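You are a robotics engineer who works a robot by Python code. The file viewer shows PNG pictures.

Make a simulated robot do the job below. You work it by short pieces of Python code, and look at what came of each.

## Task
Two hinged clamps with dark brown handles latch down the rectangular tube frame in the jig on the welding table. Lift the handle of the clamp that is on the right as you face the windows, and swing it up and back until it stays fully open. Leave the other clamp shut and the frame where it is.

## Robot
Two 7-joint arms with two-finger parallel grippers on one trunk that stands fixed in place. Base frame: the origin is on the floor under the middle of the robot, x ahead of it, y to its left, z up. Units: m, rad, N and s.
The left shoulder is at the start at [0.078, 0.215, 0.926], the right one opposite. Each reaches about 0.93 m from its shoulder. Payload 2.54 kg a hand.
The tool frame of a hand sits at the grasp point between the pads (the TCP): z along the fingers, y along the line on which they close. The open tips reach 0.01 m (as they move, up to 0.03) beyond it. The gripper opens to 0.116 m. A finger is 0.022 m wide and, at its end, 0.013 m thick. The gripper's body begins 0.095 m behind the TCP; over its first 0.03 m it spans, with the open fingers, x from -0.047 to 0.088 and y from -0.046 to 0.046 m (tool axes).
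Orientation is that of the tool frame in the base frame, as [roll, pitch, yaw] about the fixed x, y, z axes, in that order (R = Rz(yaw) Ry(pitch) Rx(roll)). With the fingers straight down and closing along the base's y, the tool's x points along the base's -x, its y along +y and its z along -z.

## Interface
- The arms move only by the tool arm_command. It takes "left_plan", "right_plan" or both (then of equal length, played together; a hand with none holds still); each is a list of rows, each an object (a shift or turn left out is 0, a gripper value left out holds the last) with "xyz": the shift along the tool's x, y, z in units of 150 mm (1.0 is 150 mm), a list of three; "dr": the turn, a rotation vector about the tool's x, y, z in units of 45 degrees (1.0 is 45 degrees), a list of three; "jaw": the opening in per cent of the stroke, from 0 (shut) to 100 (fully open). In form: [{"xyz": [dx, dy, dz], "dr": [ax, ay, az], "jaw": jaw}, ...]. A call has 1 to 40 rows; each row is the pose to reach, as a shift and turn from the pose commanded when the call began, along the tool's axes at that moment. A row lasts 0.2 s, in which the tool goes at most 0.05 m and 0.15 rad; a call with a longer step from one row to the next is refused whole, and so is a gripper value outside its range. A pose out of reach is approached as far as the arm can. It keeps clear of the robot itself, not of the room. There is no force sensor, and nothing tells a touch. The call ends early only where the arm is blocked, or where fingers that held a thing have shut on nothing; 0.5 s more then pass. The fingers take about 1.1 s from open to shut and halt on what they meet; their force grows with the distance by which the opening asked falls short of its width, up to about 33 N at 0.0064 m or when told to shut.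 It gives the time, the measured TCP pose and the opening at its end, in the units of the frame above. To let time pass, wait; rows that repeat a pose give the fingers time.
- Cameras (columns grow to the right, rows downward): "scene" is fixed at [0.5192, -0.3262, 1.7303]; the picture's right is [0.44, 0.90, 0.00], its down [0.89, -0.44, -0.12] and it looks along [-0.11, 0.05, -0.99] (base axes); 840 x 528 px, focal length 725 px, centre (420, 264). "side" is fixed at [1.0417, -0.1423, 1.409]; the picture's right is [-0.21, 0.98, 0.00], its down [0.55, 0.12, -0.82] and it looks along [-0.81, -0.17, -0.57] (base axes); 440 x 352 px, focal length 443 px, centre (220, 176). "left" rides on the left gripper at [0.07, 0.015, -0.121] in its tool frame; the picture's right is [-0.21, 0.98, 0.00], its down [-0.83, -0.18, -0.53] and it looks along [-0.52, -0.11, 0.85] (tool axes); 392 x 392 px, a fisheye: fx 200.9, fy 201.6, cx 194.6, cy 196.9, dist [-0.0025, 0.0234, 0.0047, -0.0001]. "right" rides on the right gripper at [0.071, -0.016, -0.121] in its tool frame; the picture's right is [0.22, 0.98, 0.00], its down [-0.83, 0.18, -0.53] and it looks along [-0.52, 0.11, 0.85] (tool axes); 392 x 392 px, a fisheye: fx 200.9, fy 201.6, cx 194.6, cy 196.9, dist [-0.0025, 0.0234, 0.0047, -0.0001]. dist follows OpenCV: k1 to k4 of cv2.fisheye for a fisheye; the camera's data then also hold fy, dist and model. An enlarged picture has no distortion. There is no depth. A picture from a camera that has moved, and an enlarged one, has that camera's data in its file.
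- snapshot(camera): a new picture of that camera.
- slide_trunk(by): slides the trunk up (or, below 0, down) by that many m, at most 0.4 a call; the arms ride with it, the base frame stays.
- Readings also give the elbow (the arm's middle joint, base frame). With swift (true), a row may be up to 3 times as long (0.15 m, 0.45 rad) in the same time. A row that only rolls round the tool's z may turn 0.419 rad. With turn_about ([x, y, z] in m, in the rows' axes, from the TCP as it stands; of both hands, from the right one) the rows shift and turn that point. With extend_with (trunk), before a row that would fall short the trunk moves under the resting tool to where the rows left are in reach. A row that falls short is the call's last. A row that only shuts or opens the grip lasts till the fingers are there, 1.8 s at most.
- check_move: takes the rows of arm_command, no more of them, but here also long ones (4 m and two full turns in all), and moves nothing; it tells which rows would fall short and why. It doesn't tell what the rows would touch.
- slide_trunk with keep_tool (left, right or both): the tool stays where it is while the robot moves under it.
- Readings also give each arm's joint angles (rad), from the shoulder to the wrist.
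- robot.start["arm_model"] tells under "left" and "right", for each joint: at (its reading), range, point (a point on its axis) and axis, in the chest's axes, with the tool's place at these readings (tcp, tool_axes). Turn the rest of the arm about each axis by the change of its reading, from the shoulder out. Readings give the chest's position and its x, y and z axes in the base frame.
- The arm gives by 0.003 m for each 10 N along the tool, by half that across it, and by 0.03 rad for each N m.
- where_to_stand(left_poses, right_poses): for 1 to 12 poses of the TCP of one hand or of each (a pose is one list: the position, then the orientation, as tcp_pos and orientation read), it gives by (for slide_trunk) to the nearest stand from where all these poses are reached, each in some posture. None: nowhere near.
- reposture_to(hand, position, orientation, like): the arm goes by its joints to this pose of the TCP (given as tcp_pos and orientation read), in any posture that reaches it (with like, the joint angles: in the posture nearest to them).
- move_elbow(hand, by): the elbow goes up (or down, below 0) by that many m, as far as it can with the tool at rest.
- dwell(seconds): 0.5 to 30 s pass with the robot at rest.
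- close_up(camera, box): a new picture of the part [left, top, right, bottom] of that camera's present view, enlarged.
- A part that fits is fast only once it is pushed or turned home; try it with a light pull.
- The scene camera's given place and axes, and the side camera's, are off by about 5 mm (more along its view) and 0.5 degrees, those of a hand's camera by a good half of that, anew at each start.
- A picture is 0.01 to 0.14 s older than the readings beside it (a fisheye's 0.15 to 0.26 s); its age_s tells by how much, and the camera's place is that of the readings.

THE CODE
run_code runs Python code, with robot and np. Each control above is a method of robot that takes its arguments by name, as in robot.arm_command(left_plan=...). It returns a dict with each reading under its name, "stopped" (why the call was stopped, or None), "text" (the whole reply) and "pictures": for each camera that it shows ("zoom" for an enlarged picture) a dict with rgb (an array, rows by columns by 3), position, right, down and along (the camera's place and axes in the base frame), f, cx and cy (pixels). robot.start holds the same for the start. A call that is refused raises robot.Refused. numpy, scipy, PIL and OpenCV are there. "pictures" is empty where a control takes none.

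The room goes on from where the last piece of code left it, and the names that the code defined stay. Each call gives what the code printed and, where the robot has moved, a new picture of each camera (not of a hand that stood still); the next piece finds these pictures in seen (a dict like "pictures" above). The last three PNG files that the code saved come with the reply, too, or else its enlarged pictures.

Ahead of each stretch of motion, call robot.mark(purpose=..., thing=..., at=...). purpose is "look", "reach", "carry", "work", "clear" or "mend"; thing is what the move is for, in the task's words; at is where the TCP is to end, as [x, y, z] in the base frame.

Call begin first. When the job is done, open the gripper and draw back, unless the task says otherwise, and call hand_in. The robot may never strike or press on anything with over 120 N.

Request:
begin()

```text
The code runs in /workdir/runs/start0.
time_s: 0.0
left_tcp_pos: [0.4081, -0.0124, 1.1238]
left_orientation: [-3.141, 0.0, -3.14]
left_finger_gap: 0.1157
left_joint angles: [2.478, 0.204, -1.553, 1.22, -0.744, 2.011, -1.92]
left_elbow: [0.2934, 0.2649, 1.2]
right_tcp_pos: [0.4243, -0.5147, 1.0556]
right_orientation: [3.141, 0.0, -3.141]
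right_finger_gap: 0.1159
right_joint angles: [2.197, -0.047, 1.292, 1.241, 1.021, 2.011, 1.73]
right_elbow: [0.3581, -0.2159, 1.1353]
trunk travel left (down, up): [-0.163, 0.126]
chest position: [0.0478, -0.0013, 0.9264]
chest axes: [[1.0, 0.0004, 0.0], [-0.0004, 1.0, 0.0], [0.0, 0.0, 1.0]]
at 0 s; pictures: scene, right, left, side
```

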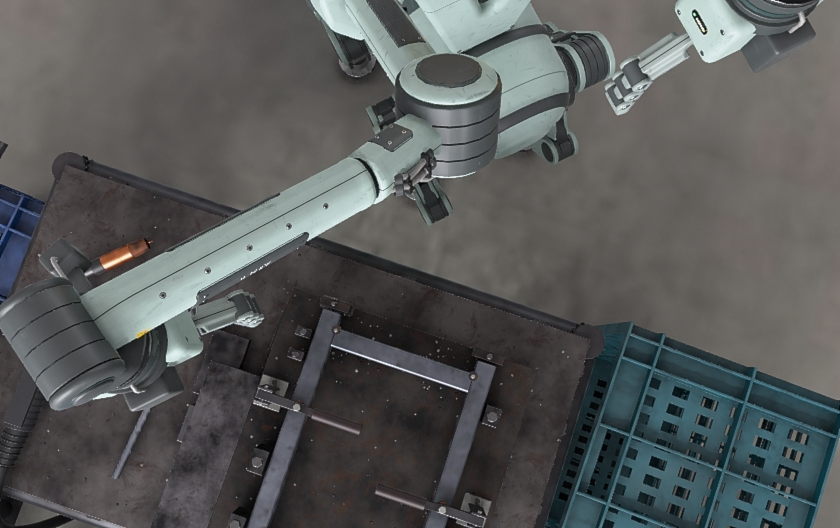

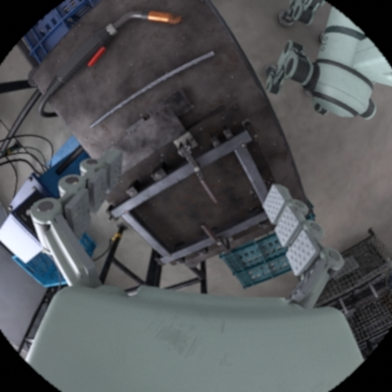

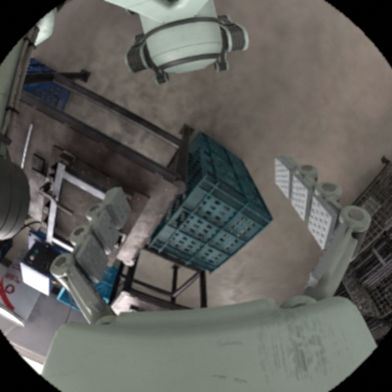

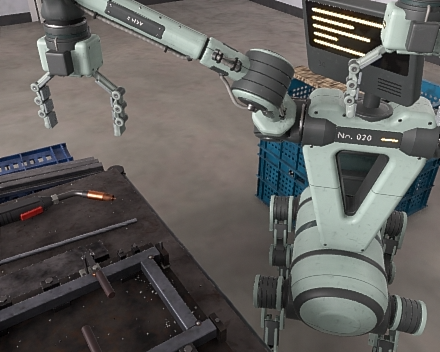

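```python
from PIL import Image
import json
S=robot.start
print(S.keys())
for k,p in S['pictures'].items():
    print(k,{a:(b if a!='rgb' else b.shape) for a,b in p.items()})
print(S['arm_model'])
for k in ['right','left','side']:
    Image.fromarray(S['pictures'][k]['rgb']).resize((S['pictures'][k]['rgb'].shape[1]*3,S['pictures'][k]['rgb'].shape[0]*3),Image.LANCZOS).save(f'{k}0.png')
```

```text
dict_keys(['stopped', 'text', 'time_s', 'left_tcp_pos', 'left_orientation', 'left_finger_gap', 'left_joint angles', 'left_elbow', 'right_tcp_pos', 'right_orientation', 'right_finger_gap', 'right_joint angles', 'right_elbow', 'trunk travel left (down, up)', 'chest position', 'chest axes', 'pictures', 'arm_model'])
scene {'position': array([ 0.5192, -0.3262,  1.7303]), 'right': array([0.4425, 0.8967, 0.    ]), 'down': array([ 0.8903, -0.4394, -0.1196]), 'along': array([-0.1072,  0.0529, -0.9928]), 'f': 725.3, 'cx': 420.0, 'cy': 264.0, 'age_s': 0.05, 'rgb': (528, 840, 3)}
right {'position': array([ 0.3524, -0.5311,  1.1757]), 'right': array([-2.160e-01,  9.764e-01, -6.000e-04]), 'down': array([0.8251, 0.1828, 0.5345]), 'along': array([ 0.522 ,  0.115 , -0.8452]), 'f': 200.9, 'cx': 194.6, 'cy': 196.9, 'fy': 201.6, 'dist': array([-0.0025,  0.0234,  0.0047, -0.0001]), 'model': 'fisheye', 'age_s': 0.229, 'rgb': (392, 392, 3)}
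left {'position': array([0.338 , 0.0035, 1.244 ]), 'right': array([ 0.2112,  0.9774, -0.0013]), 'down': array([ 0.8264, -0.1779,  0.5342]), 'along': array([ 0.522 , -0.1138, -0.8454]), 'f': 200.9, 'cx': 194.6, 'cy': 196.9, 'fy': 201.6, 'dist': array([-0.0025,  0.0234,  0.0047, -0.0001]), 'model': 'fisheye', 'age_s': 0.226, 'rgb': (392, 392, 3)}
side {'position': array([ 1.0417, -0.1423,  1.409 ]), 'right': array([-0.2081,  0.9781,  0.    ]), 'down': array([ 0.5541,  0.1179, -0.8241]), 'along': array([-0.806 , -0.1715, -0.5665]), 'f': 443.0, 'cx': 220.0, 'cy': 176.0, 'age_s': 0.032, 'rgb': (352, 440, 3)}
{'left': {'at': [2.47907, 0.20438, -1.55317, 1.21929, -0.74281, 2.00992, -1.92039], 'range': [[-1.15192, 2.96706], [-0.40143, 2.56563], [-2.56563, 2.56563], [0.03491, 2.51327], [-2.86234, 2.86234], [-2.00713, 2.00713], [-3.00197, 3.00197]], 'point': [[0.03, 0.1506, 0.0], [0.03, 0.215, 0.0], [0.0932, 0.2363, 0.0811], [0.243, 0.2664, 0.2736], [0.2875, 0.1846, 0.3333], [0.3595, -0.0118, 0.4319], [0.3595, -0.0118, 0.3769]], 'axis': [[0.0, -1.0, 0.0], [-0.7884, 0.0, 0.6151], [-0.6023, -0.2029, -0.772], [0.7905, -0.0173, -0.6122], [-0.3115, 0.8493, -0.4262], [0.9389, 0.3441, -0.0005], [0.0001, 0.0013, 1.0]], 'slides': [False, False, False, False, False, False, False], 'tcp': [0.3595, -0.0121, 0.1969], 'tool_axes': [[-1.0, -0.0016, 0.0001], [-0.0016, 1.0, -0.0013], [-0.0001, -0.0013, -1.0]]}, 'right': {'at': [2.19754, -0.04643, 1.29224, 1.24093, 1.02032, 2.00992, 1.73014], 'range': [[-1.15192, 2.96706], [-0.40143, 2.56563], [-2.56563, 2.56563], [0.03491, 2.51327], [-2.86234, 2.86234], [-2.00713, 2.00713], [-3.00197, 3.00197]], 'point': [[0.03, -0.1506, 0.0], [0.03, -0.215, 0.0], [0.115, -0.2101, 0.0615], [0.3107, -0.2179, 0.21], [0.3424, -0.3081, 0.2658], [0.3757, -0.5147, 0.3641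], [0.3757, -0.5147, 0.3091]], 'axis': [[0.0, -1.0, 0.0], [0.5865, 0.0, -0.81], [0.8091, 0.0465, 0.5858], [0.5742, -0.2747, -0.7713], [0.1438, -0.8936, 0.4253], [0.9873, 0.159, 0.0002], [0.0002, -0.0001, -1.0]], 'slides': [False, False, False, False, False, False, False], 'tcp': [0.3757, -0.5147, 0.1291], 'tool_axes': [[-1.0, -0.0003, -0.0002], [-0.0003, 1.0, -0.0001], [0.0002, -0.0001, -1.0]]}}
at 0 s; pictures: right0.png, left0.png, side0.png
```

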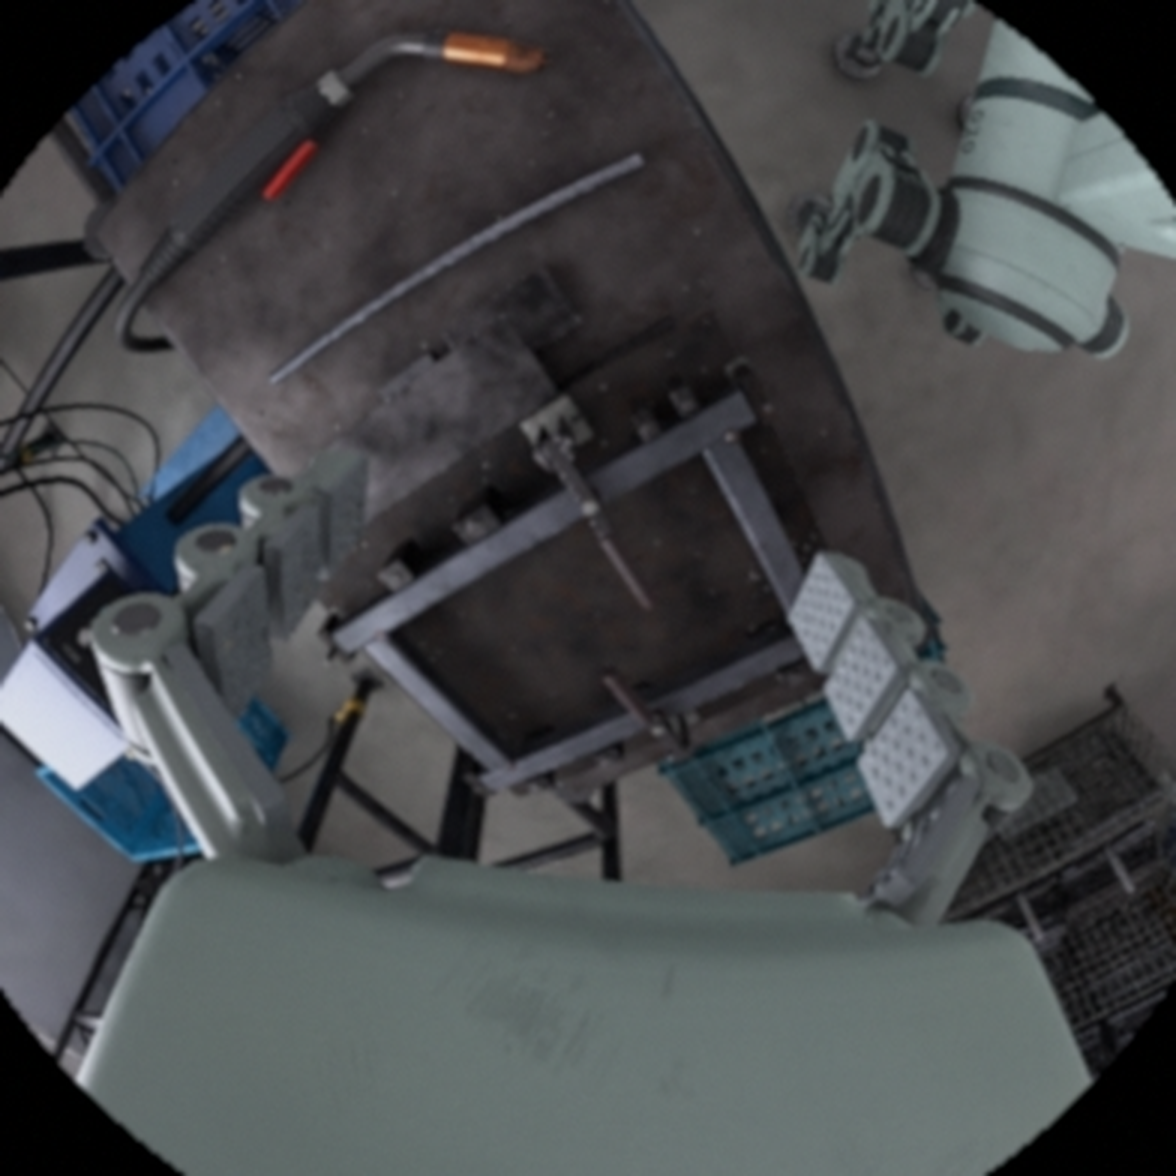

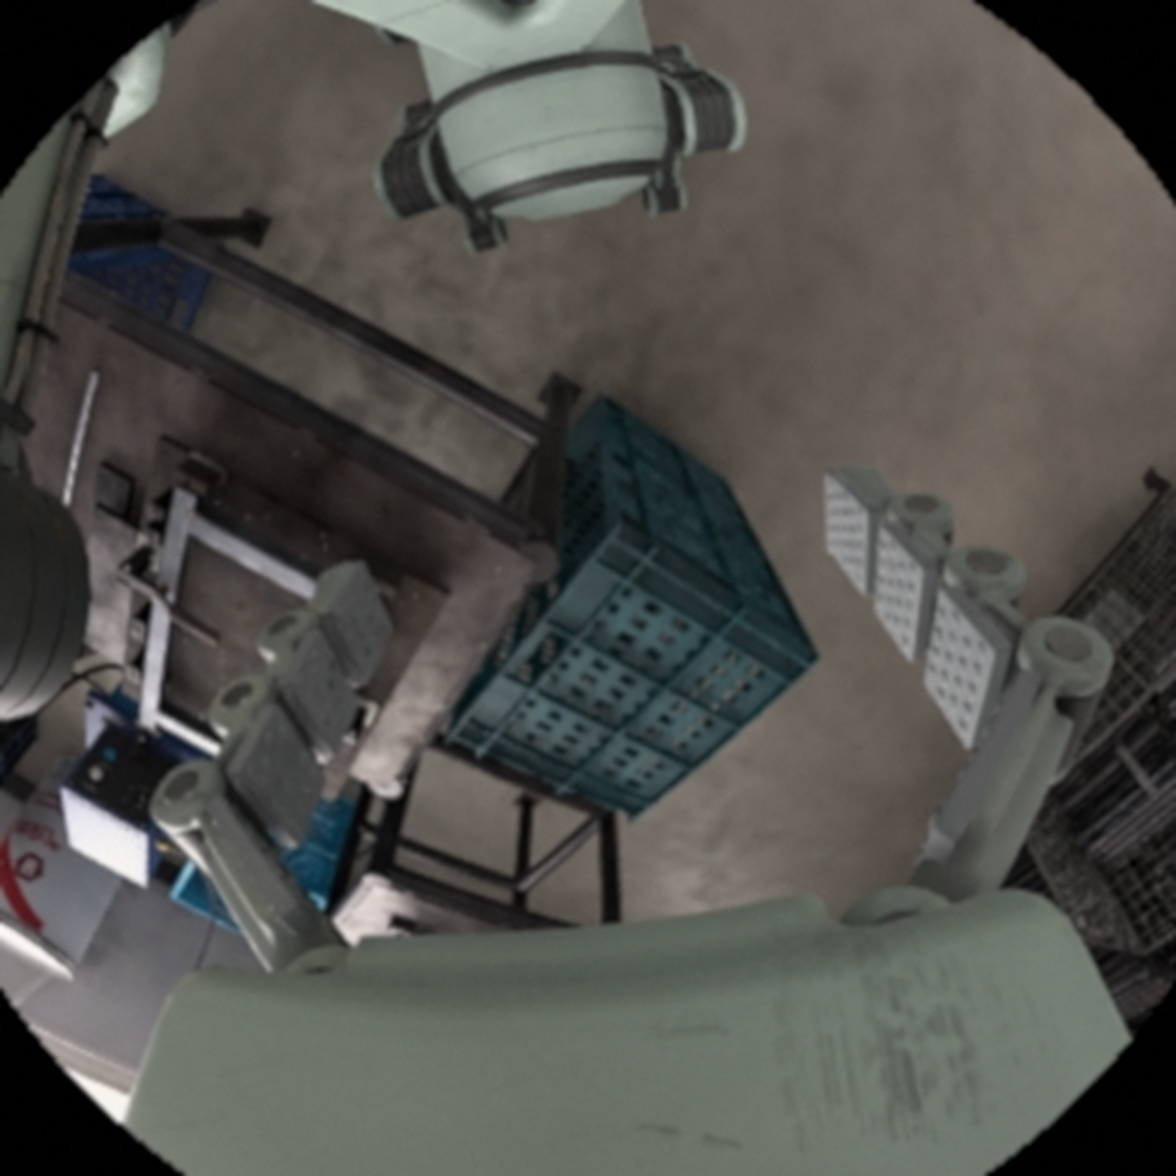

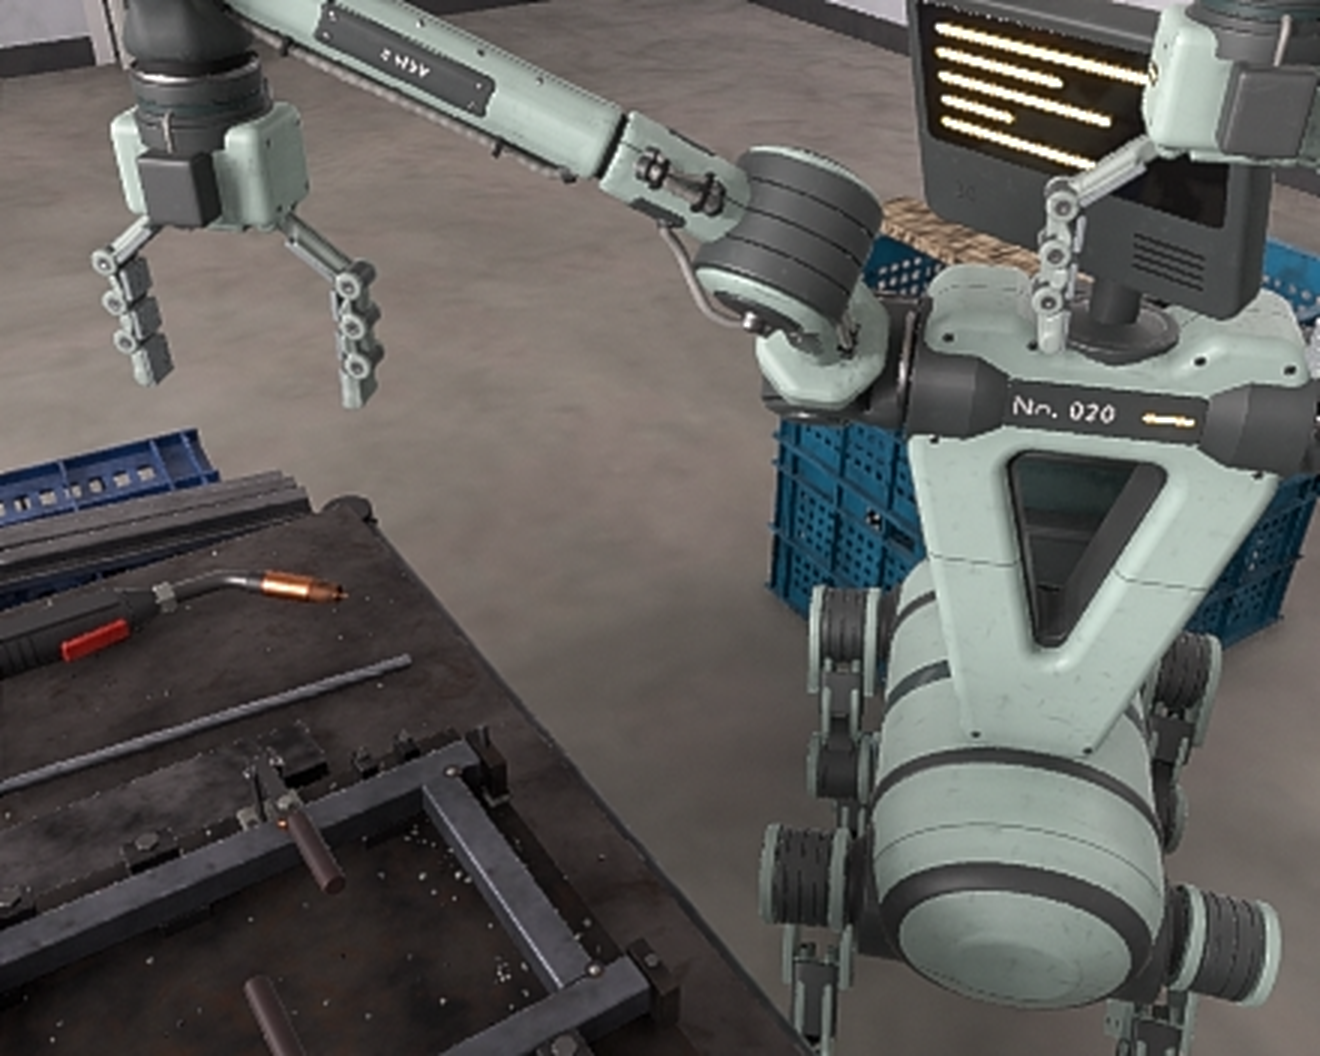

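```python
def zoom(cam,box,name=None):
    r=robot.close_up(camera=cam,box=box)
    p=r['pictures']['zoom']
    if name: Image.fromarray(p['rgb']).save(name)
    return p
z1=zoom('left',[0,250,110,392],'z1.png')
z2=zoom('right',[0,200,100,392],'z2.png')
z3=zoom('side',[0,0,440,80],'z3.png')
for z in (z1,z2,z3): print({a:(b if a!='rgb' else b.shape) for a,b in z.items()})
```

```text
{'position': array([0.338 , 0.0035, 1.244 ]), 'right': array([ 0.2112,  0.9774, -0.0013]), 'down': array([ 0.8264, -0.1779,  0.5342]), 'along': array([ 0.522 , -0.1138, -0.8454]), 'f': 211.0, 'cx': 452.4, 'cy': -60.8, 'age_s': 0.226, 'rgb': (392, 392, 3)}
{'position': array([ 0.3524, -0.5311,  1.1757]), 'right': array([-2.160e-01,  9.764e-01, -6.000e-04]), 'down': array([0.8251, 0.1828, 0.5345]), 'along': array([ 0.522 ,  0.115 , -0.8452]), 'f': 184.2, 'cx': 394.8, 'cy': -3.2, 'age_s': 0.229, 'rgb': (392, 392, 3)}
{'position': array([ 1.0417, -0.1423,  1.409 ]), 'right': array([-0.2081,  0.9781,  0.    ]), 'down': array([ 0.5541,  0.1179, -0.8241]), 'along': array([-0.806 , -0.1715, -0.5665]), 'f': 443.0, 'cx': 220.0, 'cy': 176.0, 'age_s': 0.032, 'rgb': (352, 440, 3)}
at 0 s; pictures: z1.png, z2.png, z3.png
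```

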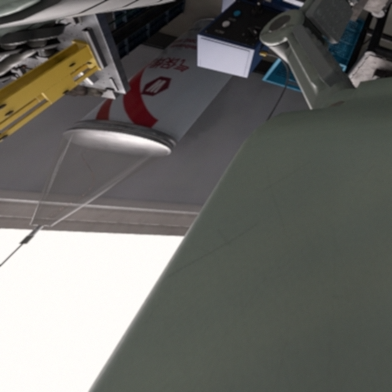

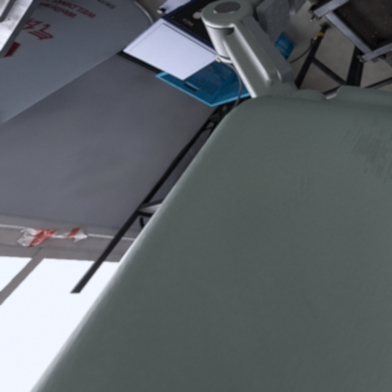

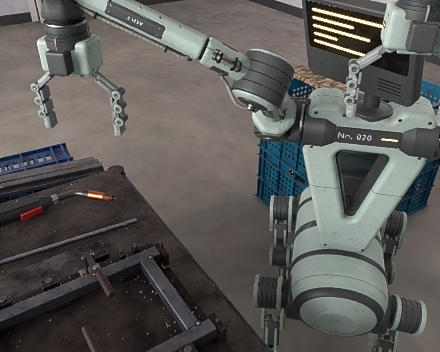

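```python
def ray(p,u,v):
    if p.get('model')=='fisheye':
        import cv2
        K=np.array([[p['f'],0,p['cx']],[0,p['fy'],p['cy']],[0,0,1]])
        x,y=cv2.fisheye.undistortPoints(np.array([[[u,v]]],float),K,np.array(p['dist'],float))[0,0]
    else:
        x=(u-p['cx'])/p['f']; y=(v-p['cy'])/p.get('fy',p['f'])
    d=np.array(p['along'])+x*np.array(p['right'])+y*np.array(p['down'])
    return d/np.linalg.norm(d)
for z,a,b in [(z1,(0,228),(183,236)),(z2,(0,255),(118,262))]:
    r1,r2=ray(z,*a),ray(z,*b); n=np.cross(r1,r2); d=np.cross(n,[0,0,1]); print(r1,r2,d/np.linalg.norm(d))
z4=zoom('left',[282,250,392,392],'z1.png')
z5=zoom('right',[282,250,392,392],'z2.png')
z6=zoom('right',[0,100,100,300],'z3.png')
for z in (z4,z5,z6): print({a:(b if a!='rgb' else b.shape) for a,b in z.items()})
```

```text
[ 0.43916341 -0.89748143 -0.0407749 ] [ 0.65903463 -0.75088225 -0.04300239] [-0.7075626  -0.70665066  0.        ]
[ 0.77893473 -0.6261586  -0.03443975] [ 0.88117151 -0.47168677 -0.03237838] [-0.78623433 -0.61792846  0.        ]
{'position': array([0.338 , 0.0035, 1.244 ]), 'right': array([ 0.2112,  0.9774, -0.0013]), 'down': array([ 0.8264, -0.1779,  0.5342]), 'along': array([ 0.522 , -0.1138, -0.8454]), 'f': 211.2, 'cx': -61.1, 'cy': -61.1, 'age_s': 0.226, 'rgb': (392, 392, 3)}
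{'position': array([ 0.3524, -0.5311,  1.1757]), 'right': array([-2.160e-01,  9.764e-01, -6.000e-04]), 'down': array([0.8251, 0.1828, 0.5345]), 'along': array([ 0.522 ,  0.115 , -0.8452]), 'f': 211.2, 'cx': -61.1, 'cy': -61.1, 'age_s': 0.229, 'rgb': (392, 392, 3)}
{'position': array([ 0.3524, -0.5311,  1.1757]), 'right': array([-2.160e-01,  9.764e-01, -6.000e-04]), 'down': array([0.8251, 0.1828, 0.5345]), 'along': array([ 0.522 ,  0.115 , -0.8452]), 'f': 244.3, 'cx': 450.6, 'cy': 188.2, 'age_s': 0.229, 'rgb': (392, 392, 3)}
at 0 s; pictures: z1.png, z2.png, z3.png
```

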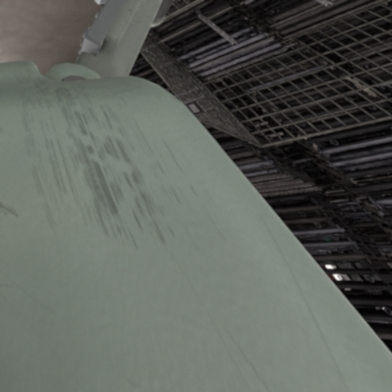

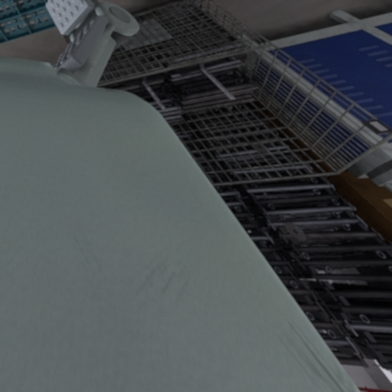

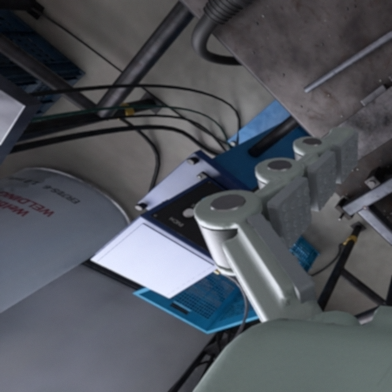

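```python
zs=zoom('scene',[240,360,380,448],'z1.png')
zd=zoom('side',[60,240,140,304],'z2.png')
zr=zoom('right',[160,125,240,210],'z3.png')
for z in (zs,zd,zr): print({a:(b if a!='rgb' else b.shape) for a,b in z.items()})
for z,n in ((zs,'z1.png'),(zd,'z2.png'),(zr,'z3.png')):
    im=Image.fromarray(z['rgb']); im.resize((im.width*2,im.height*2),Image.LANCZOS).save(n)
```

```text
{'position': array([ 0.5192, -0.3262,  1.7303]), 'right': array([0.4425, 0.8967, 0.    ]), 'down': array([ 0.8903, -0.4394, -0.1196]), 'along': array([-0.1072,  0.0529, -0.9928]), 'f': 4352.0, 'cx': 1080.0, 'cy': -576.0, 'age_s': 0.05, 'rgb': (528, 840, 3)}
{'position': array([ 1.0417, -0.1423,  1.409 ]), 'right': array([-0.2081,  0.9781,  0.    ]), 'down': array([ 0.5541,  0.1179, -0.8241]), 'along': array([-0.806 , -0.1715, -0.5665]), 'f': 2436.4, 'cx': 880.0, 'cy': -352.0, 'age_s': 0.032, 'rgb': (352, 440, 3)}
{'position': array([ 0.3524, -0.5311,  1.1757]), 'right': array([-2.160e-01,  9.764e-01, -6.000e-04]), 'down': array([0.8251, 0.1828, 0.5345]), 'along': array([ 0.522 ,  0.115 , -0.8452]), 'f': 880.3, 'cx': 170.0, 'cy': 333.5, 'age_s': 0.229, 'rgb': (392, 392, 3)}
at 0 s; pictures: z1.png, z2.png, z3.png
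```

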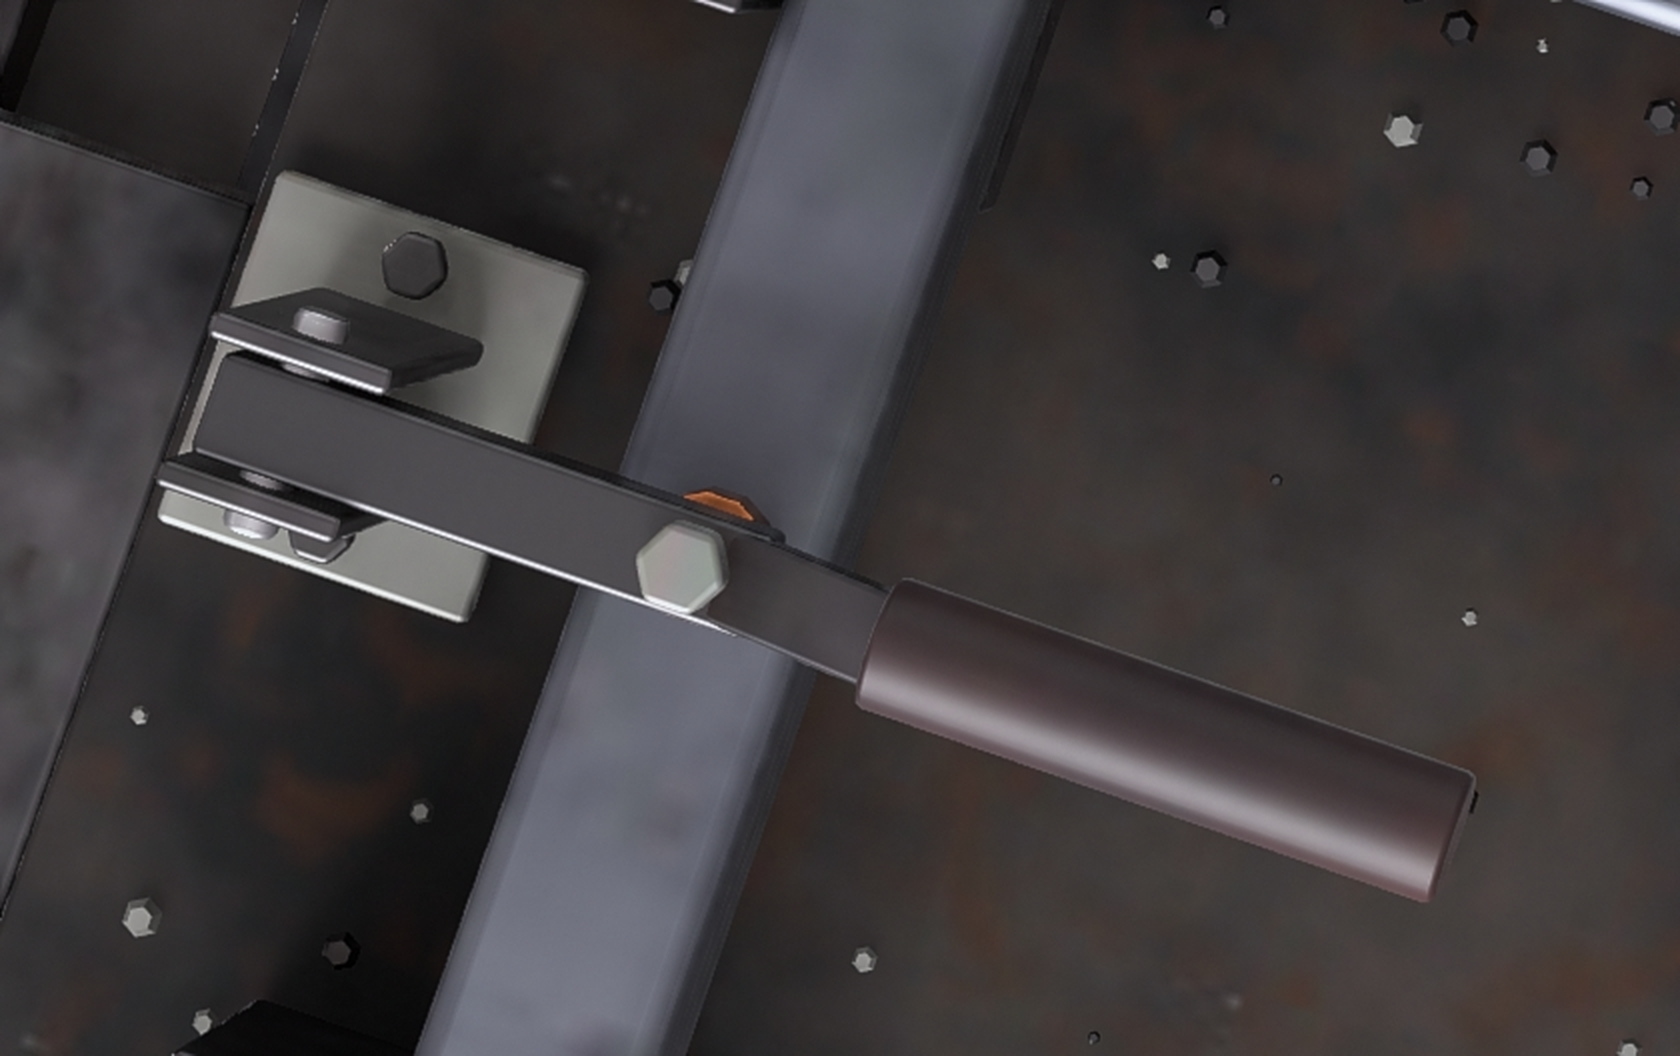

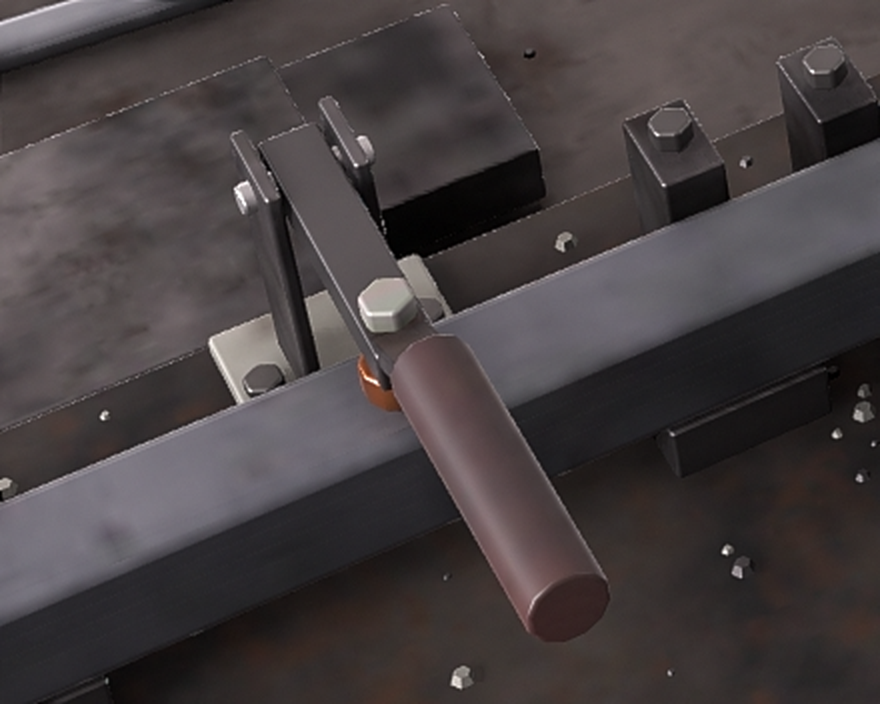

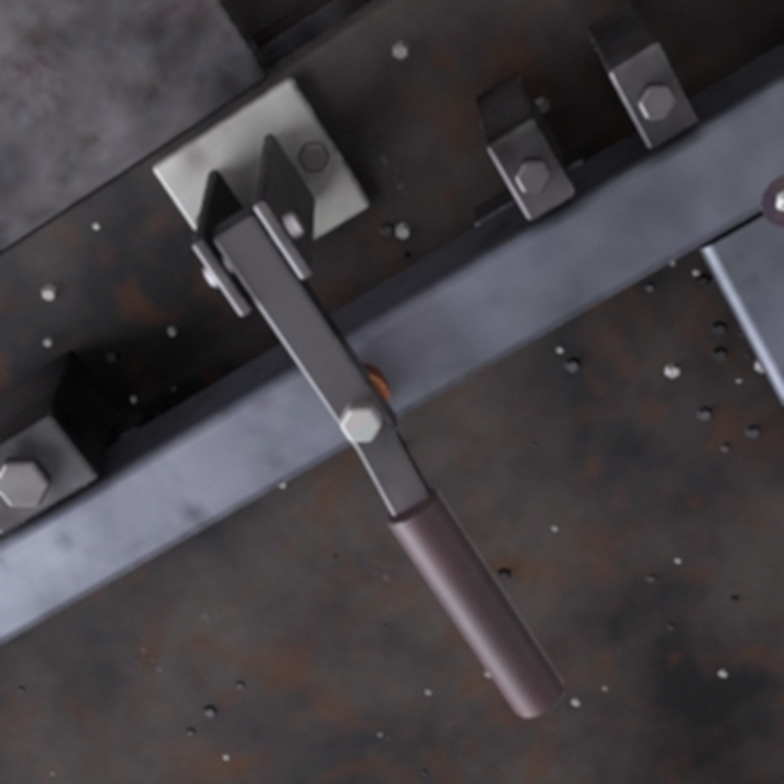

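```python
def tri(obs):
    A=np.zeros((3,3));b=np.zeros(3);R=[]
    for p,u,v in obs:
        d=ray(p,u,v);M=np.eye(3)-np.outer(d,d);A+=M;b+=M@np.array(p['position']);R.append((M,np.array(p['position'])))
    x=np.linalg.solve(A,b)
    return x,[round(float(np.linalg.norm(M@(x-o))),4) for M,o in R]
def proj(p,X):
    d=np.array(X)-np.array(p['position']); z=d@p['along']
    return np.array([p['cx']+p['f']*(d@p['right'])/z,p['cy']+p['f']*(d@p['down'])/z])
np.set_printoptions(precision=4,suppress=True)
pts={
'bolt':[(681,567),(386,298),(361,424)],
'pinA':[(323,316),(368,148),(296,223)],
'pinB':[(249,528),(241,200),(208,277)],
'tip':[(1452,838),(568,607),(541,704)],
'hstart':[(882,642),(432,365),(414,508)],
'basecornerA':[(283,170),(416,254),(289,77)],
'basecornerB':[(158,520),(208,340),(153,168)],
'spat1':[(1402,130),(863,410),(672,371)],
'spat2':[(1208,268),(741,567),(572,364)],
'spat3':[(863,960),(461,677),(283,485)],
'spat4':[(139,715),(104,415),(96,227)],
'cheekA_back':[(214,322),(326,98),(258,205)],
'cheekB_back':[(162,472),(237,133),(196,243)],
}
P={}
for k,v in pts.items():
    o=[(c,u/2,w/2) for c,(u,w) in zip((zs,zd,zr),v)]
    P[k],e=tri(o)
    print(k,P[k],e,'|',tri(o[:2])[0],tri([o[0],o[2]])[0],tri(o[1:])[0])
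```

```text
bolt [ 0.516  -0.4929  0.8014] [0.0044, 0.0022, 0.0034] | [ 0.5127 -0.4968  0.794 ] [ 0.5125 -0.4926  0.8151] [ 0.5182 -0.4907  0.8012]
pinA [ 0.4755 -0.517   0.7927] [0.0049, 0.0022, 0.0037] | [ 0.4716 -0.5214  0.7851] [ 0.4725 -0.5159  0.8103] [ 0.4778 -0.5146  0.7926]
pinB [ 0.492  -0.5336  0.7924] [0.0047, 0.002, 0.0034] | [ 0.4884 -0.5378  0.7851] [ 0.4888 -0.5322  0.8085] [ 0.4942 -0.5312  0.7923]
tip [ 0.5769 -0.4324  0.8083] [0.0042, 0.0024, 0.003] | [ 0.574  -0.4355  0.8004] [ 0.5727 -0.4332  0.8194] [ 0.5795 -0.4304  0.8083]
hstart [ 0.5322 -0.4764  0.8058] [0.0045, 0.0023, 0.0033] | [ 0.5291 -0.4802  0.7984] [ 0.5285 -0.4766  0.8188] [ 0.5345 -0.4742  0.8056]
basecornerA [ 0.4565 -0.524   0.7457] [0.0049, 0.0021, 0.0039] | [ 0.4526 -0.5286  0.7377] [ 0.454  -0.5223  0.7667] [ 0.4588 -0.5216  0.7457]
basecornerB [ 0.4851 -0.5522  0.7458] [0.005, 0.0019, 0.0039] | [ 0.4815 -0.557   0.7382] [ 0.482  -0.5499  0.7648] [ 0.4872 -0.5496  0.7459]
spat1 [ 0.5026 -0.414   0.7721] [0.0037, 0.0022, 0.0024] | [ 0.5059 -0.4121  0.7785] [ 0.5049 -0.4122  0.7603] [ 0.5005 -0.4157  0.772 ]
spat2 [ 0.5125 -0.4368  0.744 ] [0.0047, 0.0026, 0.0037] | [ 0.5088 -0.4406  0.7349] [ 0.5088 -0.4376  0.7602] [ 0.5151 -0.4347  0.744 ]
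spat3 [ 0.5571 -0.4932  0.7493] [0.0131, 0.0218, 0.009] | [ 0.554  -0.4902  0.7461] [ 0.5591 -0.5028  0.7584] [ 0.5559 -0.4868  0.7477]
spat4 [ 0.5036 -0.5638  0.7431] [0.005, 0.0019, 0.0039] | [ 0.5001 -0.5687  0.7353] [ 0.5001 -0.5613  0.7612] [ 0.5057 -0.5613  0.7432]
cheekA_back [ 0.4712 -0.5261  0.7991] [0.005, 0.0021, 0.0037] | [ 0.4673 -0.5306  0.7915] [ 0.4683 -0.5248  0.817 ] [ 0.4735 -0.5237  0.7989]
cheekB_back [ 0.4827 -0.5377  0.7988] [0.0047, 0.002, 0.0035] | [ 0.4792 -0.5421  0.7918] [ 0.4798 -0.5361  0.8151] [ 0.4848 -0.5353  0.7987]
at 0 s; pictures: none, as the robot has not moved
```

```python
from scipy.spatial.transform import Rotation as Rot, Slerp
Z=np.array([0,0,1.])
az=np.radians(44.9); U=np.array([np.cos(az),np.sin(az),0]); W=np.cross(U,Z)
piv=(P['pinA']+P['pinB'])/2
def Rtool(e):
    e=np.radians(e); z=-(np.cos(e)*U+np.sin(e)*Z); y=-W
    return np.column_stack([np.cross(y,z),y,z])
def pose_of(r): return np.array(r['right_tcp_pos']),Rot.from_euler('xyz',r['right_orientation']).as_matrix()
def rows(p0,R0,L):
    out=[]
    for p,R,j in L:
        r={'xyz':(R0.T@(p-p0)/0.15).tolist(),'dr':(Rot.from_matrix(R0.T@R).as_rotvec()/(np.pi/4)).tolist()}
        if j is not None: r['jaw']=float(j)
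        out.append(r)
    return out
def swing(p,R,th):
    Q=Rot.from_rotvec(W*np.radians(th)).as_matrix()
    return piv+Q@(p-piv),Q@R
print(piv,W, swing(piv+U,np.eye(3),90)[0]-piv)
for k in P: print(k,np.array([(P[k]-piv)@U,(P[k]-piv)@W,(P[k]-piv)@Z]))
p0,R0=pose_of(S)
for a in (35,45,55):
    Rg=Rtool(a); h=piv+0.105*U+0.0145*Z; pg=h-0.010*Rg[:,2]
    L=[(pg-0.09*Rg[:,2],Rg,45),(pg,Rg,45)]+[(*swing(pg,Rg,t),None) for t in range(10,141,10)]
    print(a,robot.check_move(right_plan=rows(p0,R0,L))['text'])
# other clamp & surroundings
def onz(p,u,v,z):
    d=ray(p,u,v);o=np.array(p['position']);return o+d*(z-o[2])/d[2]
sc=S['pictures']['scene']
for n,(u_,v_,z_) in {'otip':(377,490,.808),'opin':(476,520,.792),'near rail':(400,361,.775),'nozzle':(125,253,.75)}.items():
    x=onz(sc,u_,v_,z_)-piv; print(n,x@U,x@W,x[2])
```

```text
[ 0.4837 -0.5253  0.7925] [ 0.7059 -0.7083  0.    ] [0. 0. 1.]
bolt [ 0.0457 -0.0002  0.0088]
pinA [-0.     -0.0117  0.0002]
pinB [ 0.      0.0117 -0.0002]
tip [ 0.1316 -0.0001  0.0158]
hstart [ 0.0688 -0.0004  0.0133]
basecornerA [-0.0184 -0.0201 -0.0469]
basecornerB [-0.018   0.02   -0.0467]
spat1 [ 0.0919 -0.0655 -0.0205]
spat2 [ 0.0828 -0.0423 -0.0485]
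spat3 [ 0.0746  0.029  -0.0433]
spat4 [-0.0131  0.0413 -0.0494]
cheekA_back [-0.0095 -0.0082  0.0065]
cheekB_back [-0.0095  0.0081  0.0063]
35 every row is in reach
45 every row is in reach
55 every row is in reach
otip 0.1702667665145535 0.06202652098717216 0.015459742301531021
opin 0.2994491282103455 0.05953835741524382 -0.0005402576984689933
near rail 0.1449762615276702 -0.0956778533674935 -0.01754025769846901
nozzle -0.2581110882195641 -0.11210741728981197 -0.04254025769846914
at 0 s; pictures: scene, side
```

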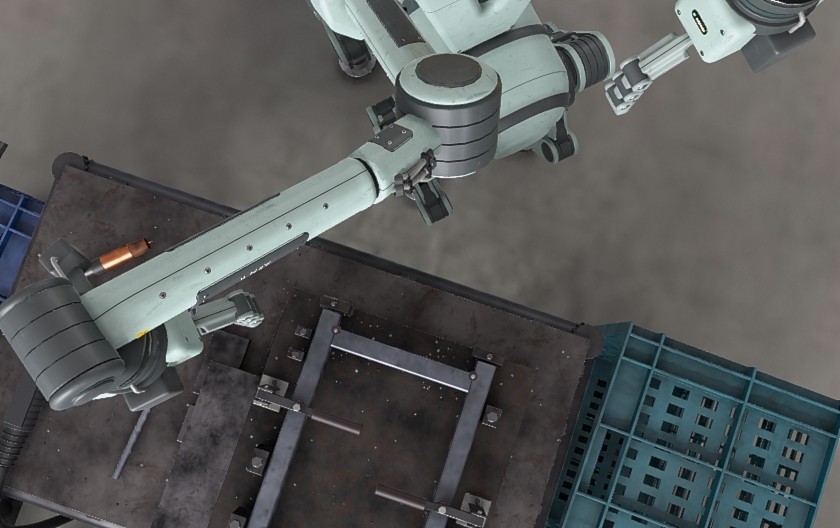

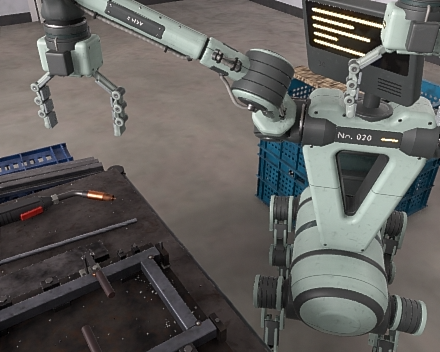

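```python
def ease(n):
    t=np.arange(1,n+1)/n
    return 0.5*t+0.5*(3*t**2-2*t**3)
def line(pa,Ra,pb,Rb,ja=None,jb=None,n=None,v=0.04,w=0.13):
    ang=Rot.from_matrix(Ra.T@Rb).magnitude()
    if n is None: n=max(2,int(np.ceil(1.25*max(np.linalg.norm(pb-pa)/v,ang/w))))
    sl=Slerp([0,1],Rot.from_matrix([Ra,Rb]))
    return [(pa+(pb-pa)*s,sl(min(s,1)).as_matrix(),None if jb is None else ja+(jb-ja)*s) for s in ease(n)]
cmd=[p0,R0]
def go(L,**k):
    r=robot.arm_command(right_plan=rows(cmd[0],cmd[1],L),**k)
    cmd[0],cmd[1]=L[-1][0],L[-1][1]
    p,R=pose_of(r)
    print('stopped',r['stopped'],'t',r['time_s'],'p',p,'err(tool)',R.T@(p-cmd[0]),'rot err',Rot.from_matrix(cmd[1].T@R).as_rotvec(),'gap',r['right_finger_gap'],'q',r['right_joint angles'],'chest',r['chest position'])
    return r
Rg=Rtool(45); h=piv+0.105*U+0.0148*Z; pg=h-0.010*Rg[:,2]
pre=pg-0.07*Rg[:,2]
robot.mark(purpose='reach',thing='handle of the right clamp',at=pg.tolist())
r1=go(line(p0,R0,pre,Rg,100,42))
```

```text
stopped None t 2.7 p [ 0.5977 -0.4124  0.8638] err(tool) [ 0.0007 -0.0005  0.0009] rot err [0.0028 0.0026 0.0007] gap 0.0488 q [1.742, -0.274, 1.599, 0.805, 0.674, 1.836, 1.66] chest [0.0481, -0.0003, 0.9267]
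at 3 s; pictures: scene, right, side
```

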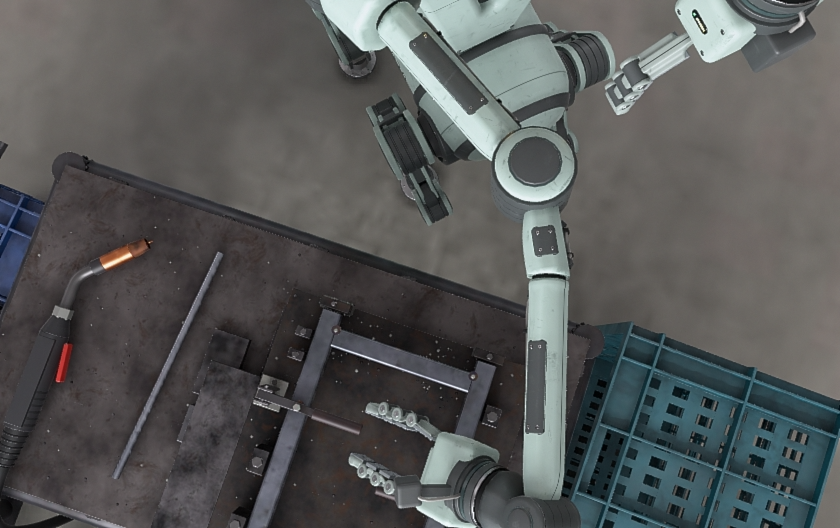

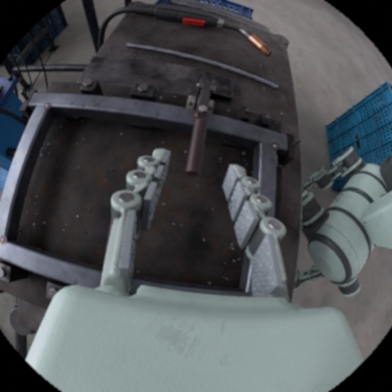

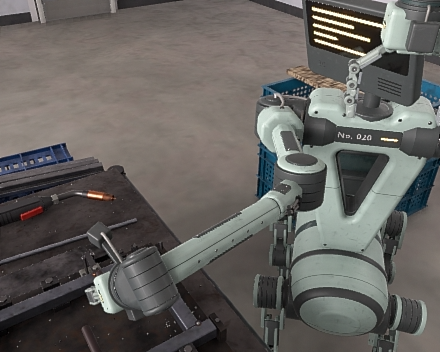

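```python
def big(z,n,s=2):
    im=Image.fromarray(z['rgb']); im.resize((im.width*s,im.height*s),Image.LANCZOS).save(n)
zr2=zoom('right',[170,70,240,140]); big(zr2,'z1.png',3)
zr3=zoom('right',[145,105,255,215]); big(zr3,'z2.png',3)
zs2=zoom('scene',[300,390,440,478]); big(zs2,'z3.png',2)
for z in (zr2,zr3,zs2): print({a:(b if a!='rgb' else b.shape) for a,b in z.items()})
for k in P: print(k,proj(zr2,P[k])*3,proj(zr3,P[k])*3)
```

```text
{'position': array([ 0.6323, -0.3966,  0.9984]), 'right': array([-0.7976,  0.5847,  0.1482]), 'down': array([ 0.5529,  0.8068, -0.2079]), 'along': array([-0.2411, -0.0839, -0.9669]), 'f': 871.7, 'cx': 141.9, 'cy': 644.7, 'age_s': 0.224, 'rgb': (392, 392, 3)}
{'position': array([ 0.6323, -0.3966,  0.9984]), 'right': array([-0.7976,  0.5847,  0.1482]), 'down': array([ 0.5529,  0.8068, -0.2079]), 'along': array([-0.2411, -0.0839, -0.9669]), 'f': 648.1, 'cx': 175.6, 'cy': 329.9, 'age_s': 0.224, 'rgb': (392, 392, 3)}
{'position': array([ 0.5192, -0.3262,  1.7303]), 'right': array([0.4425, 0.8967, 0.    ]), 'down': array([ 0.8903, -0.4394, -0.1196]), 'along': array([-0.1072,  0.0529, -0.9928]), 'f': 4352.0, 'cx': 720.0, 'cy': -756.0, 'age_s': 0.045, 'rgb': (528, 840, 3)}
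bolt [509.9453 768.1711] [589.4355 122.8438]
pinA [682.4046 438.9813] [ 717.6572 -121.9054]
pinB [439.4888 380.9791] [ 537.0518 -165.0295]
tip [ 362.2212 1673.0043] [479.6041 795.578 ]
hstart [481.4494 973.2429] [568.2491 275.3126]
basecornerA [673.9017 637.8881] [711.3354  25.9798]
basecornerB [327.4342 554.618 ] [453.7404 -35.9307]
spat1 [1046.1904 1531.8115] [988.1282 690.6026]
spat2 [ 748.31   1503.5594] [766.6572 669.5975]
spat3 [  98.9147 1271.0327] [283.8385 496.7163]
spat4 [130.5325 563.6996] [307.346  -29.1786]
cheekA_back [675.9986 293.1711] [ 712.8944 -230.3138]
cheekB_back [504.3145 250.5439] [ 585.249  -262.0067]
at 3 s; pictures: z1.png, z2.png, z3.png
```

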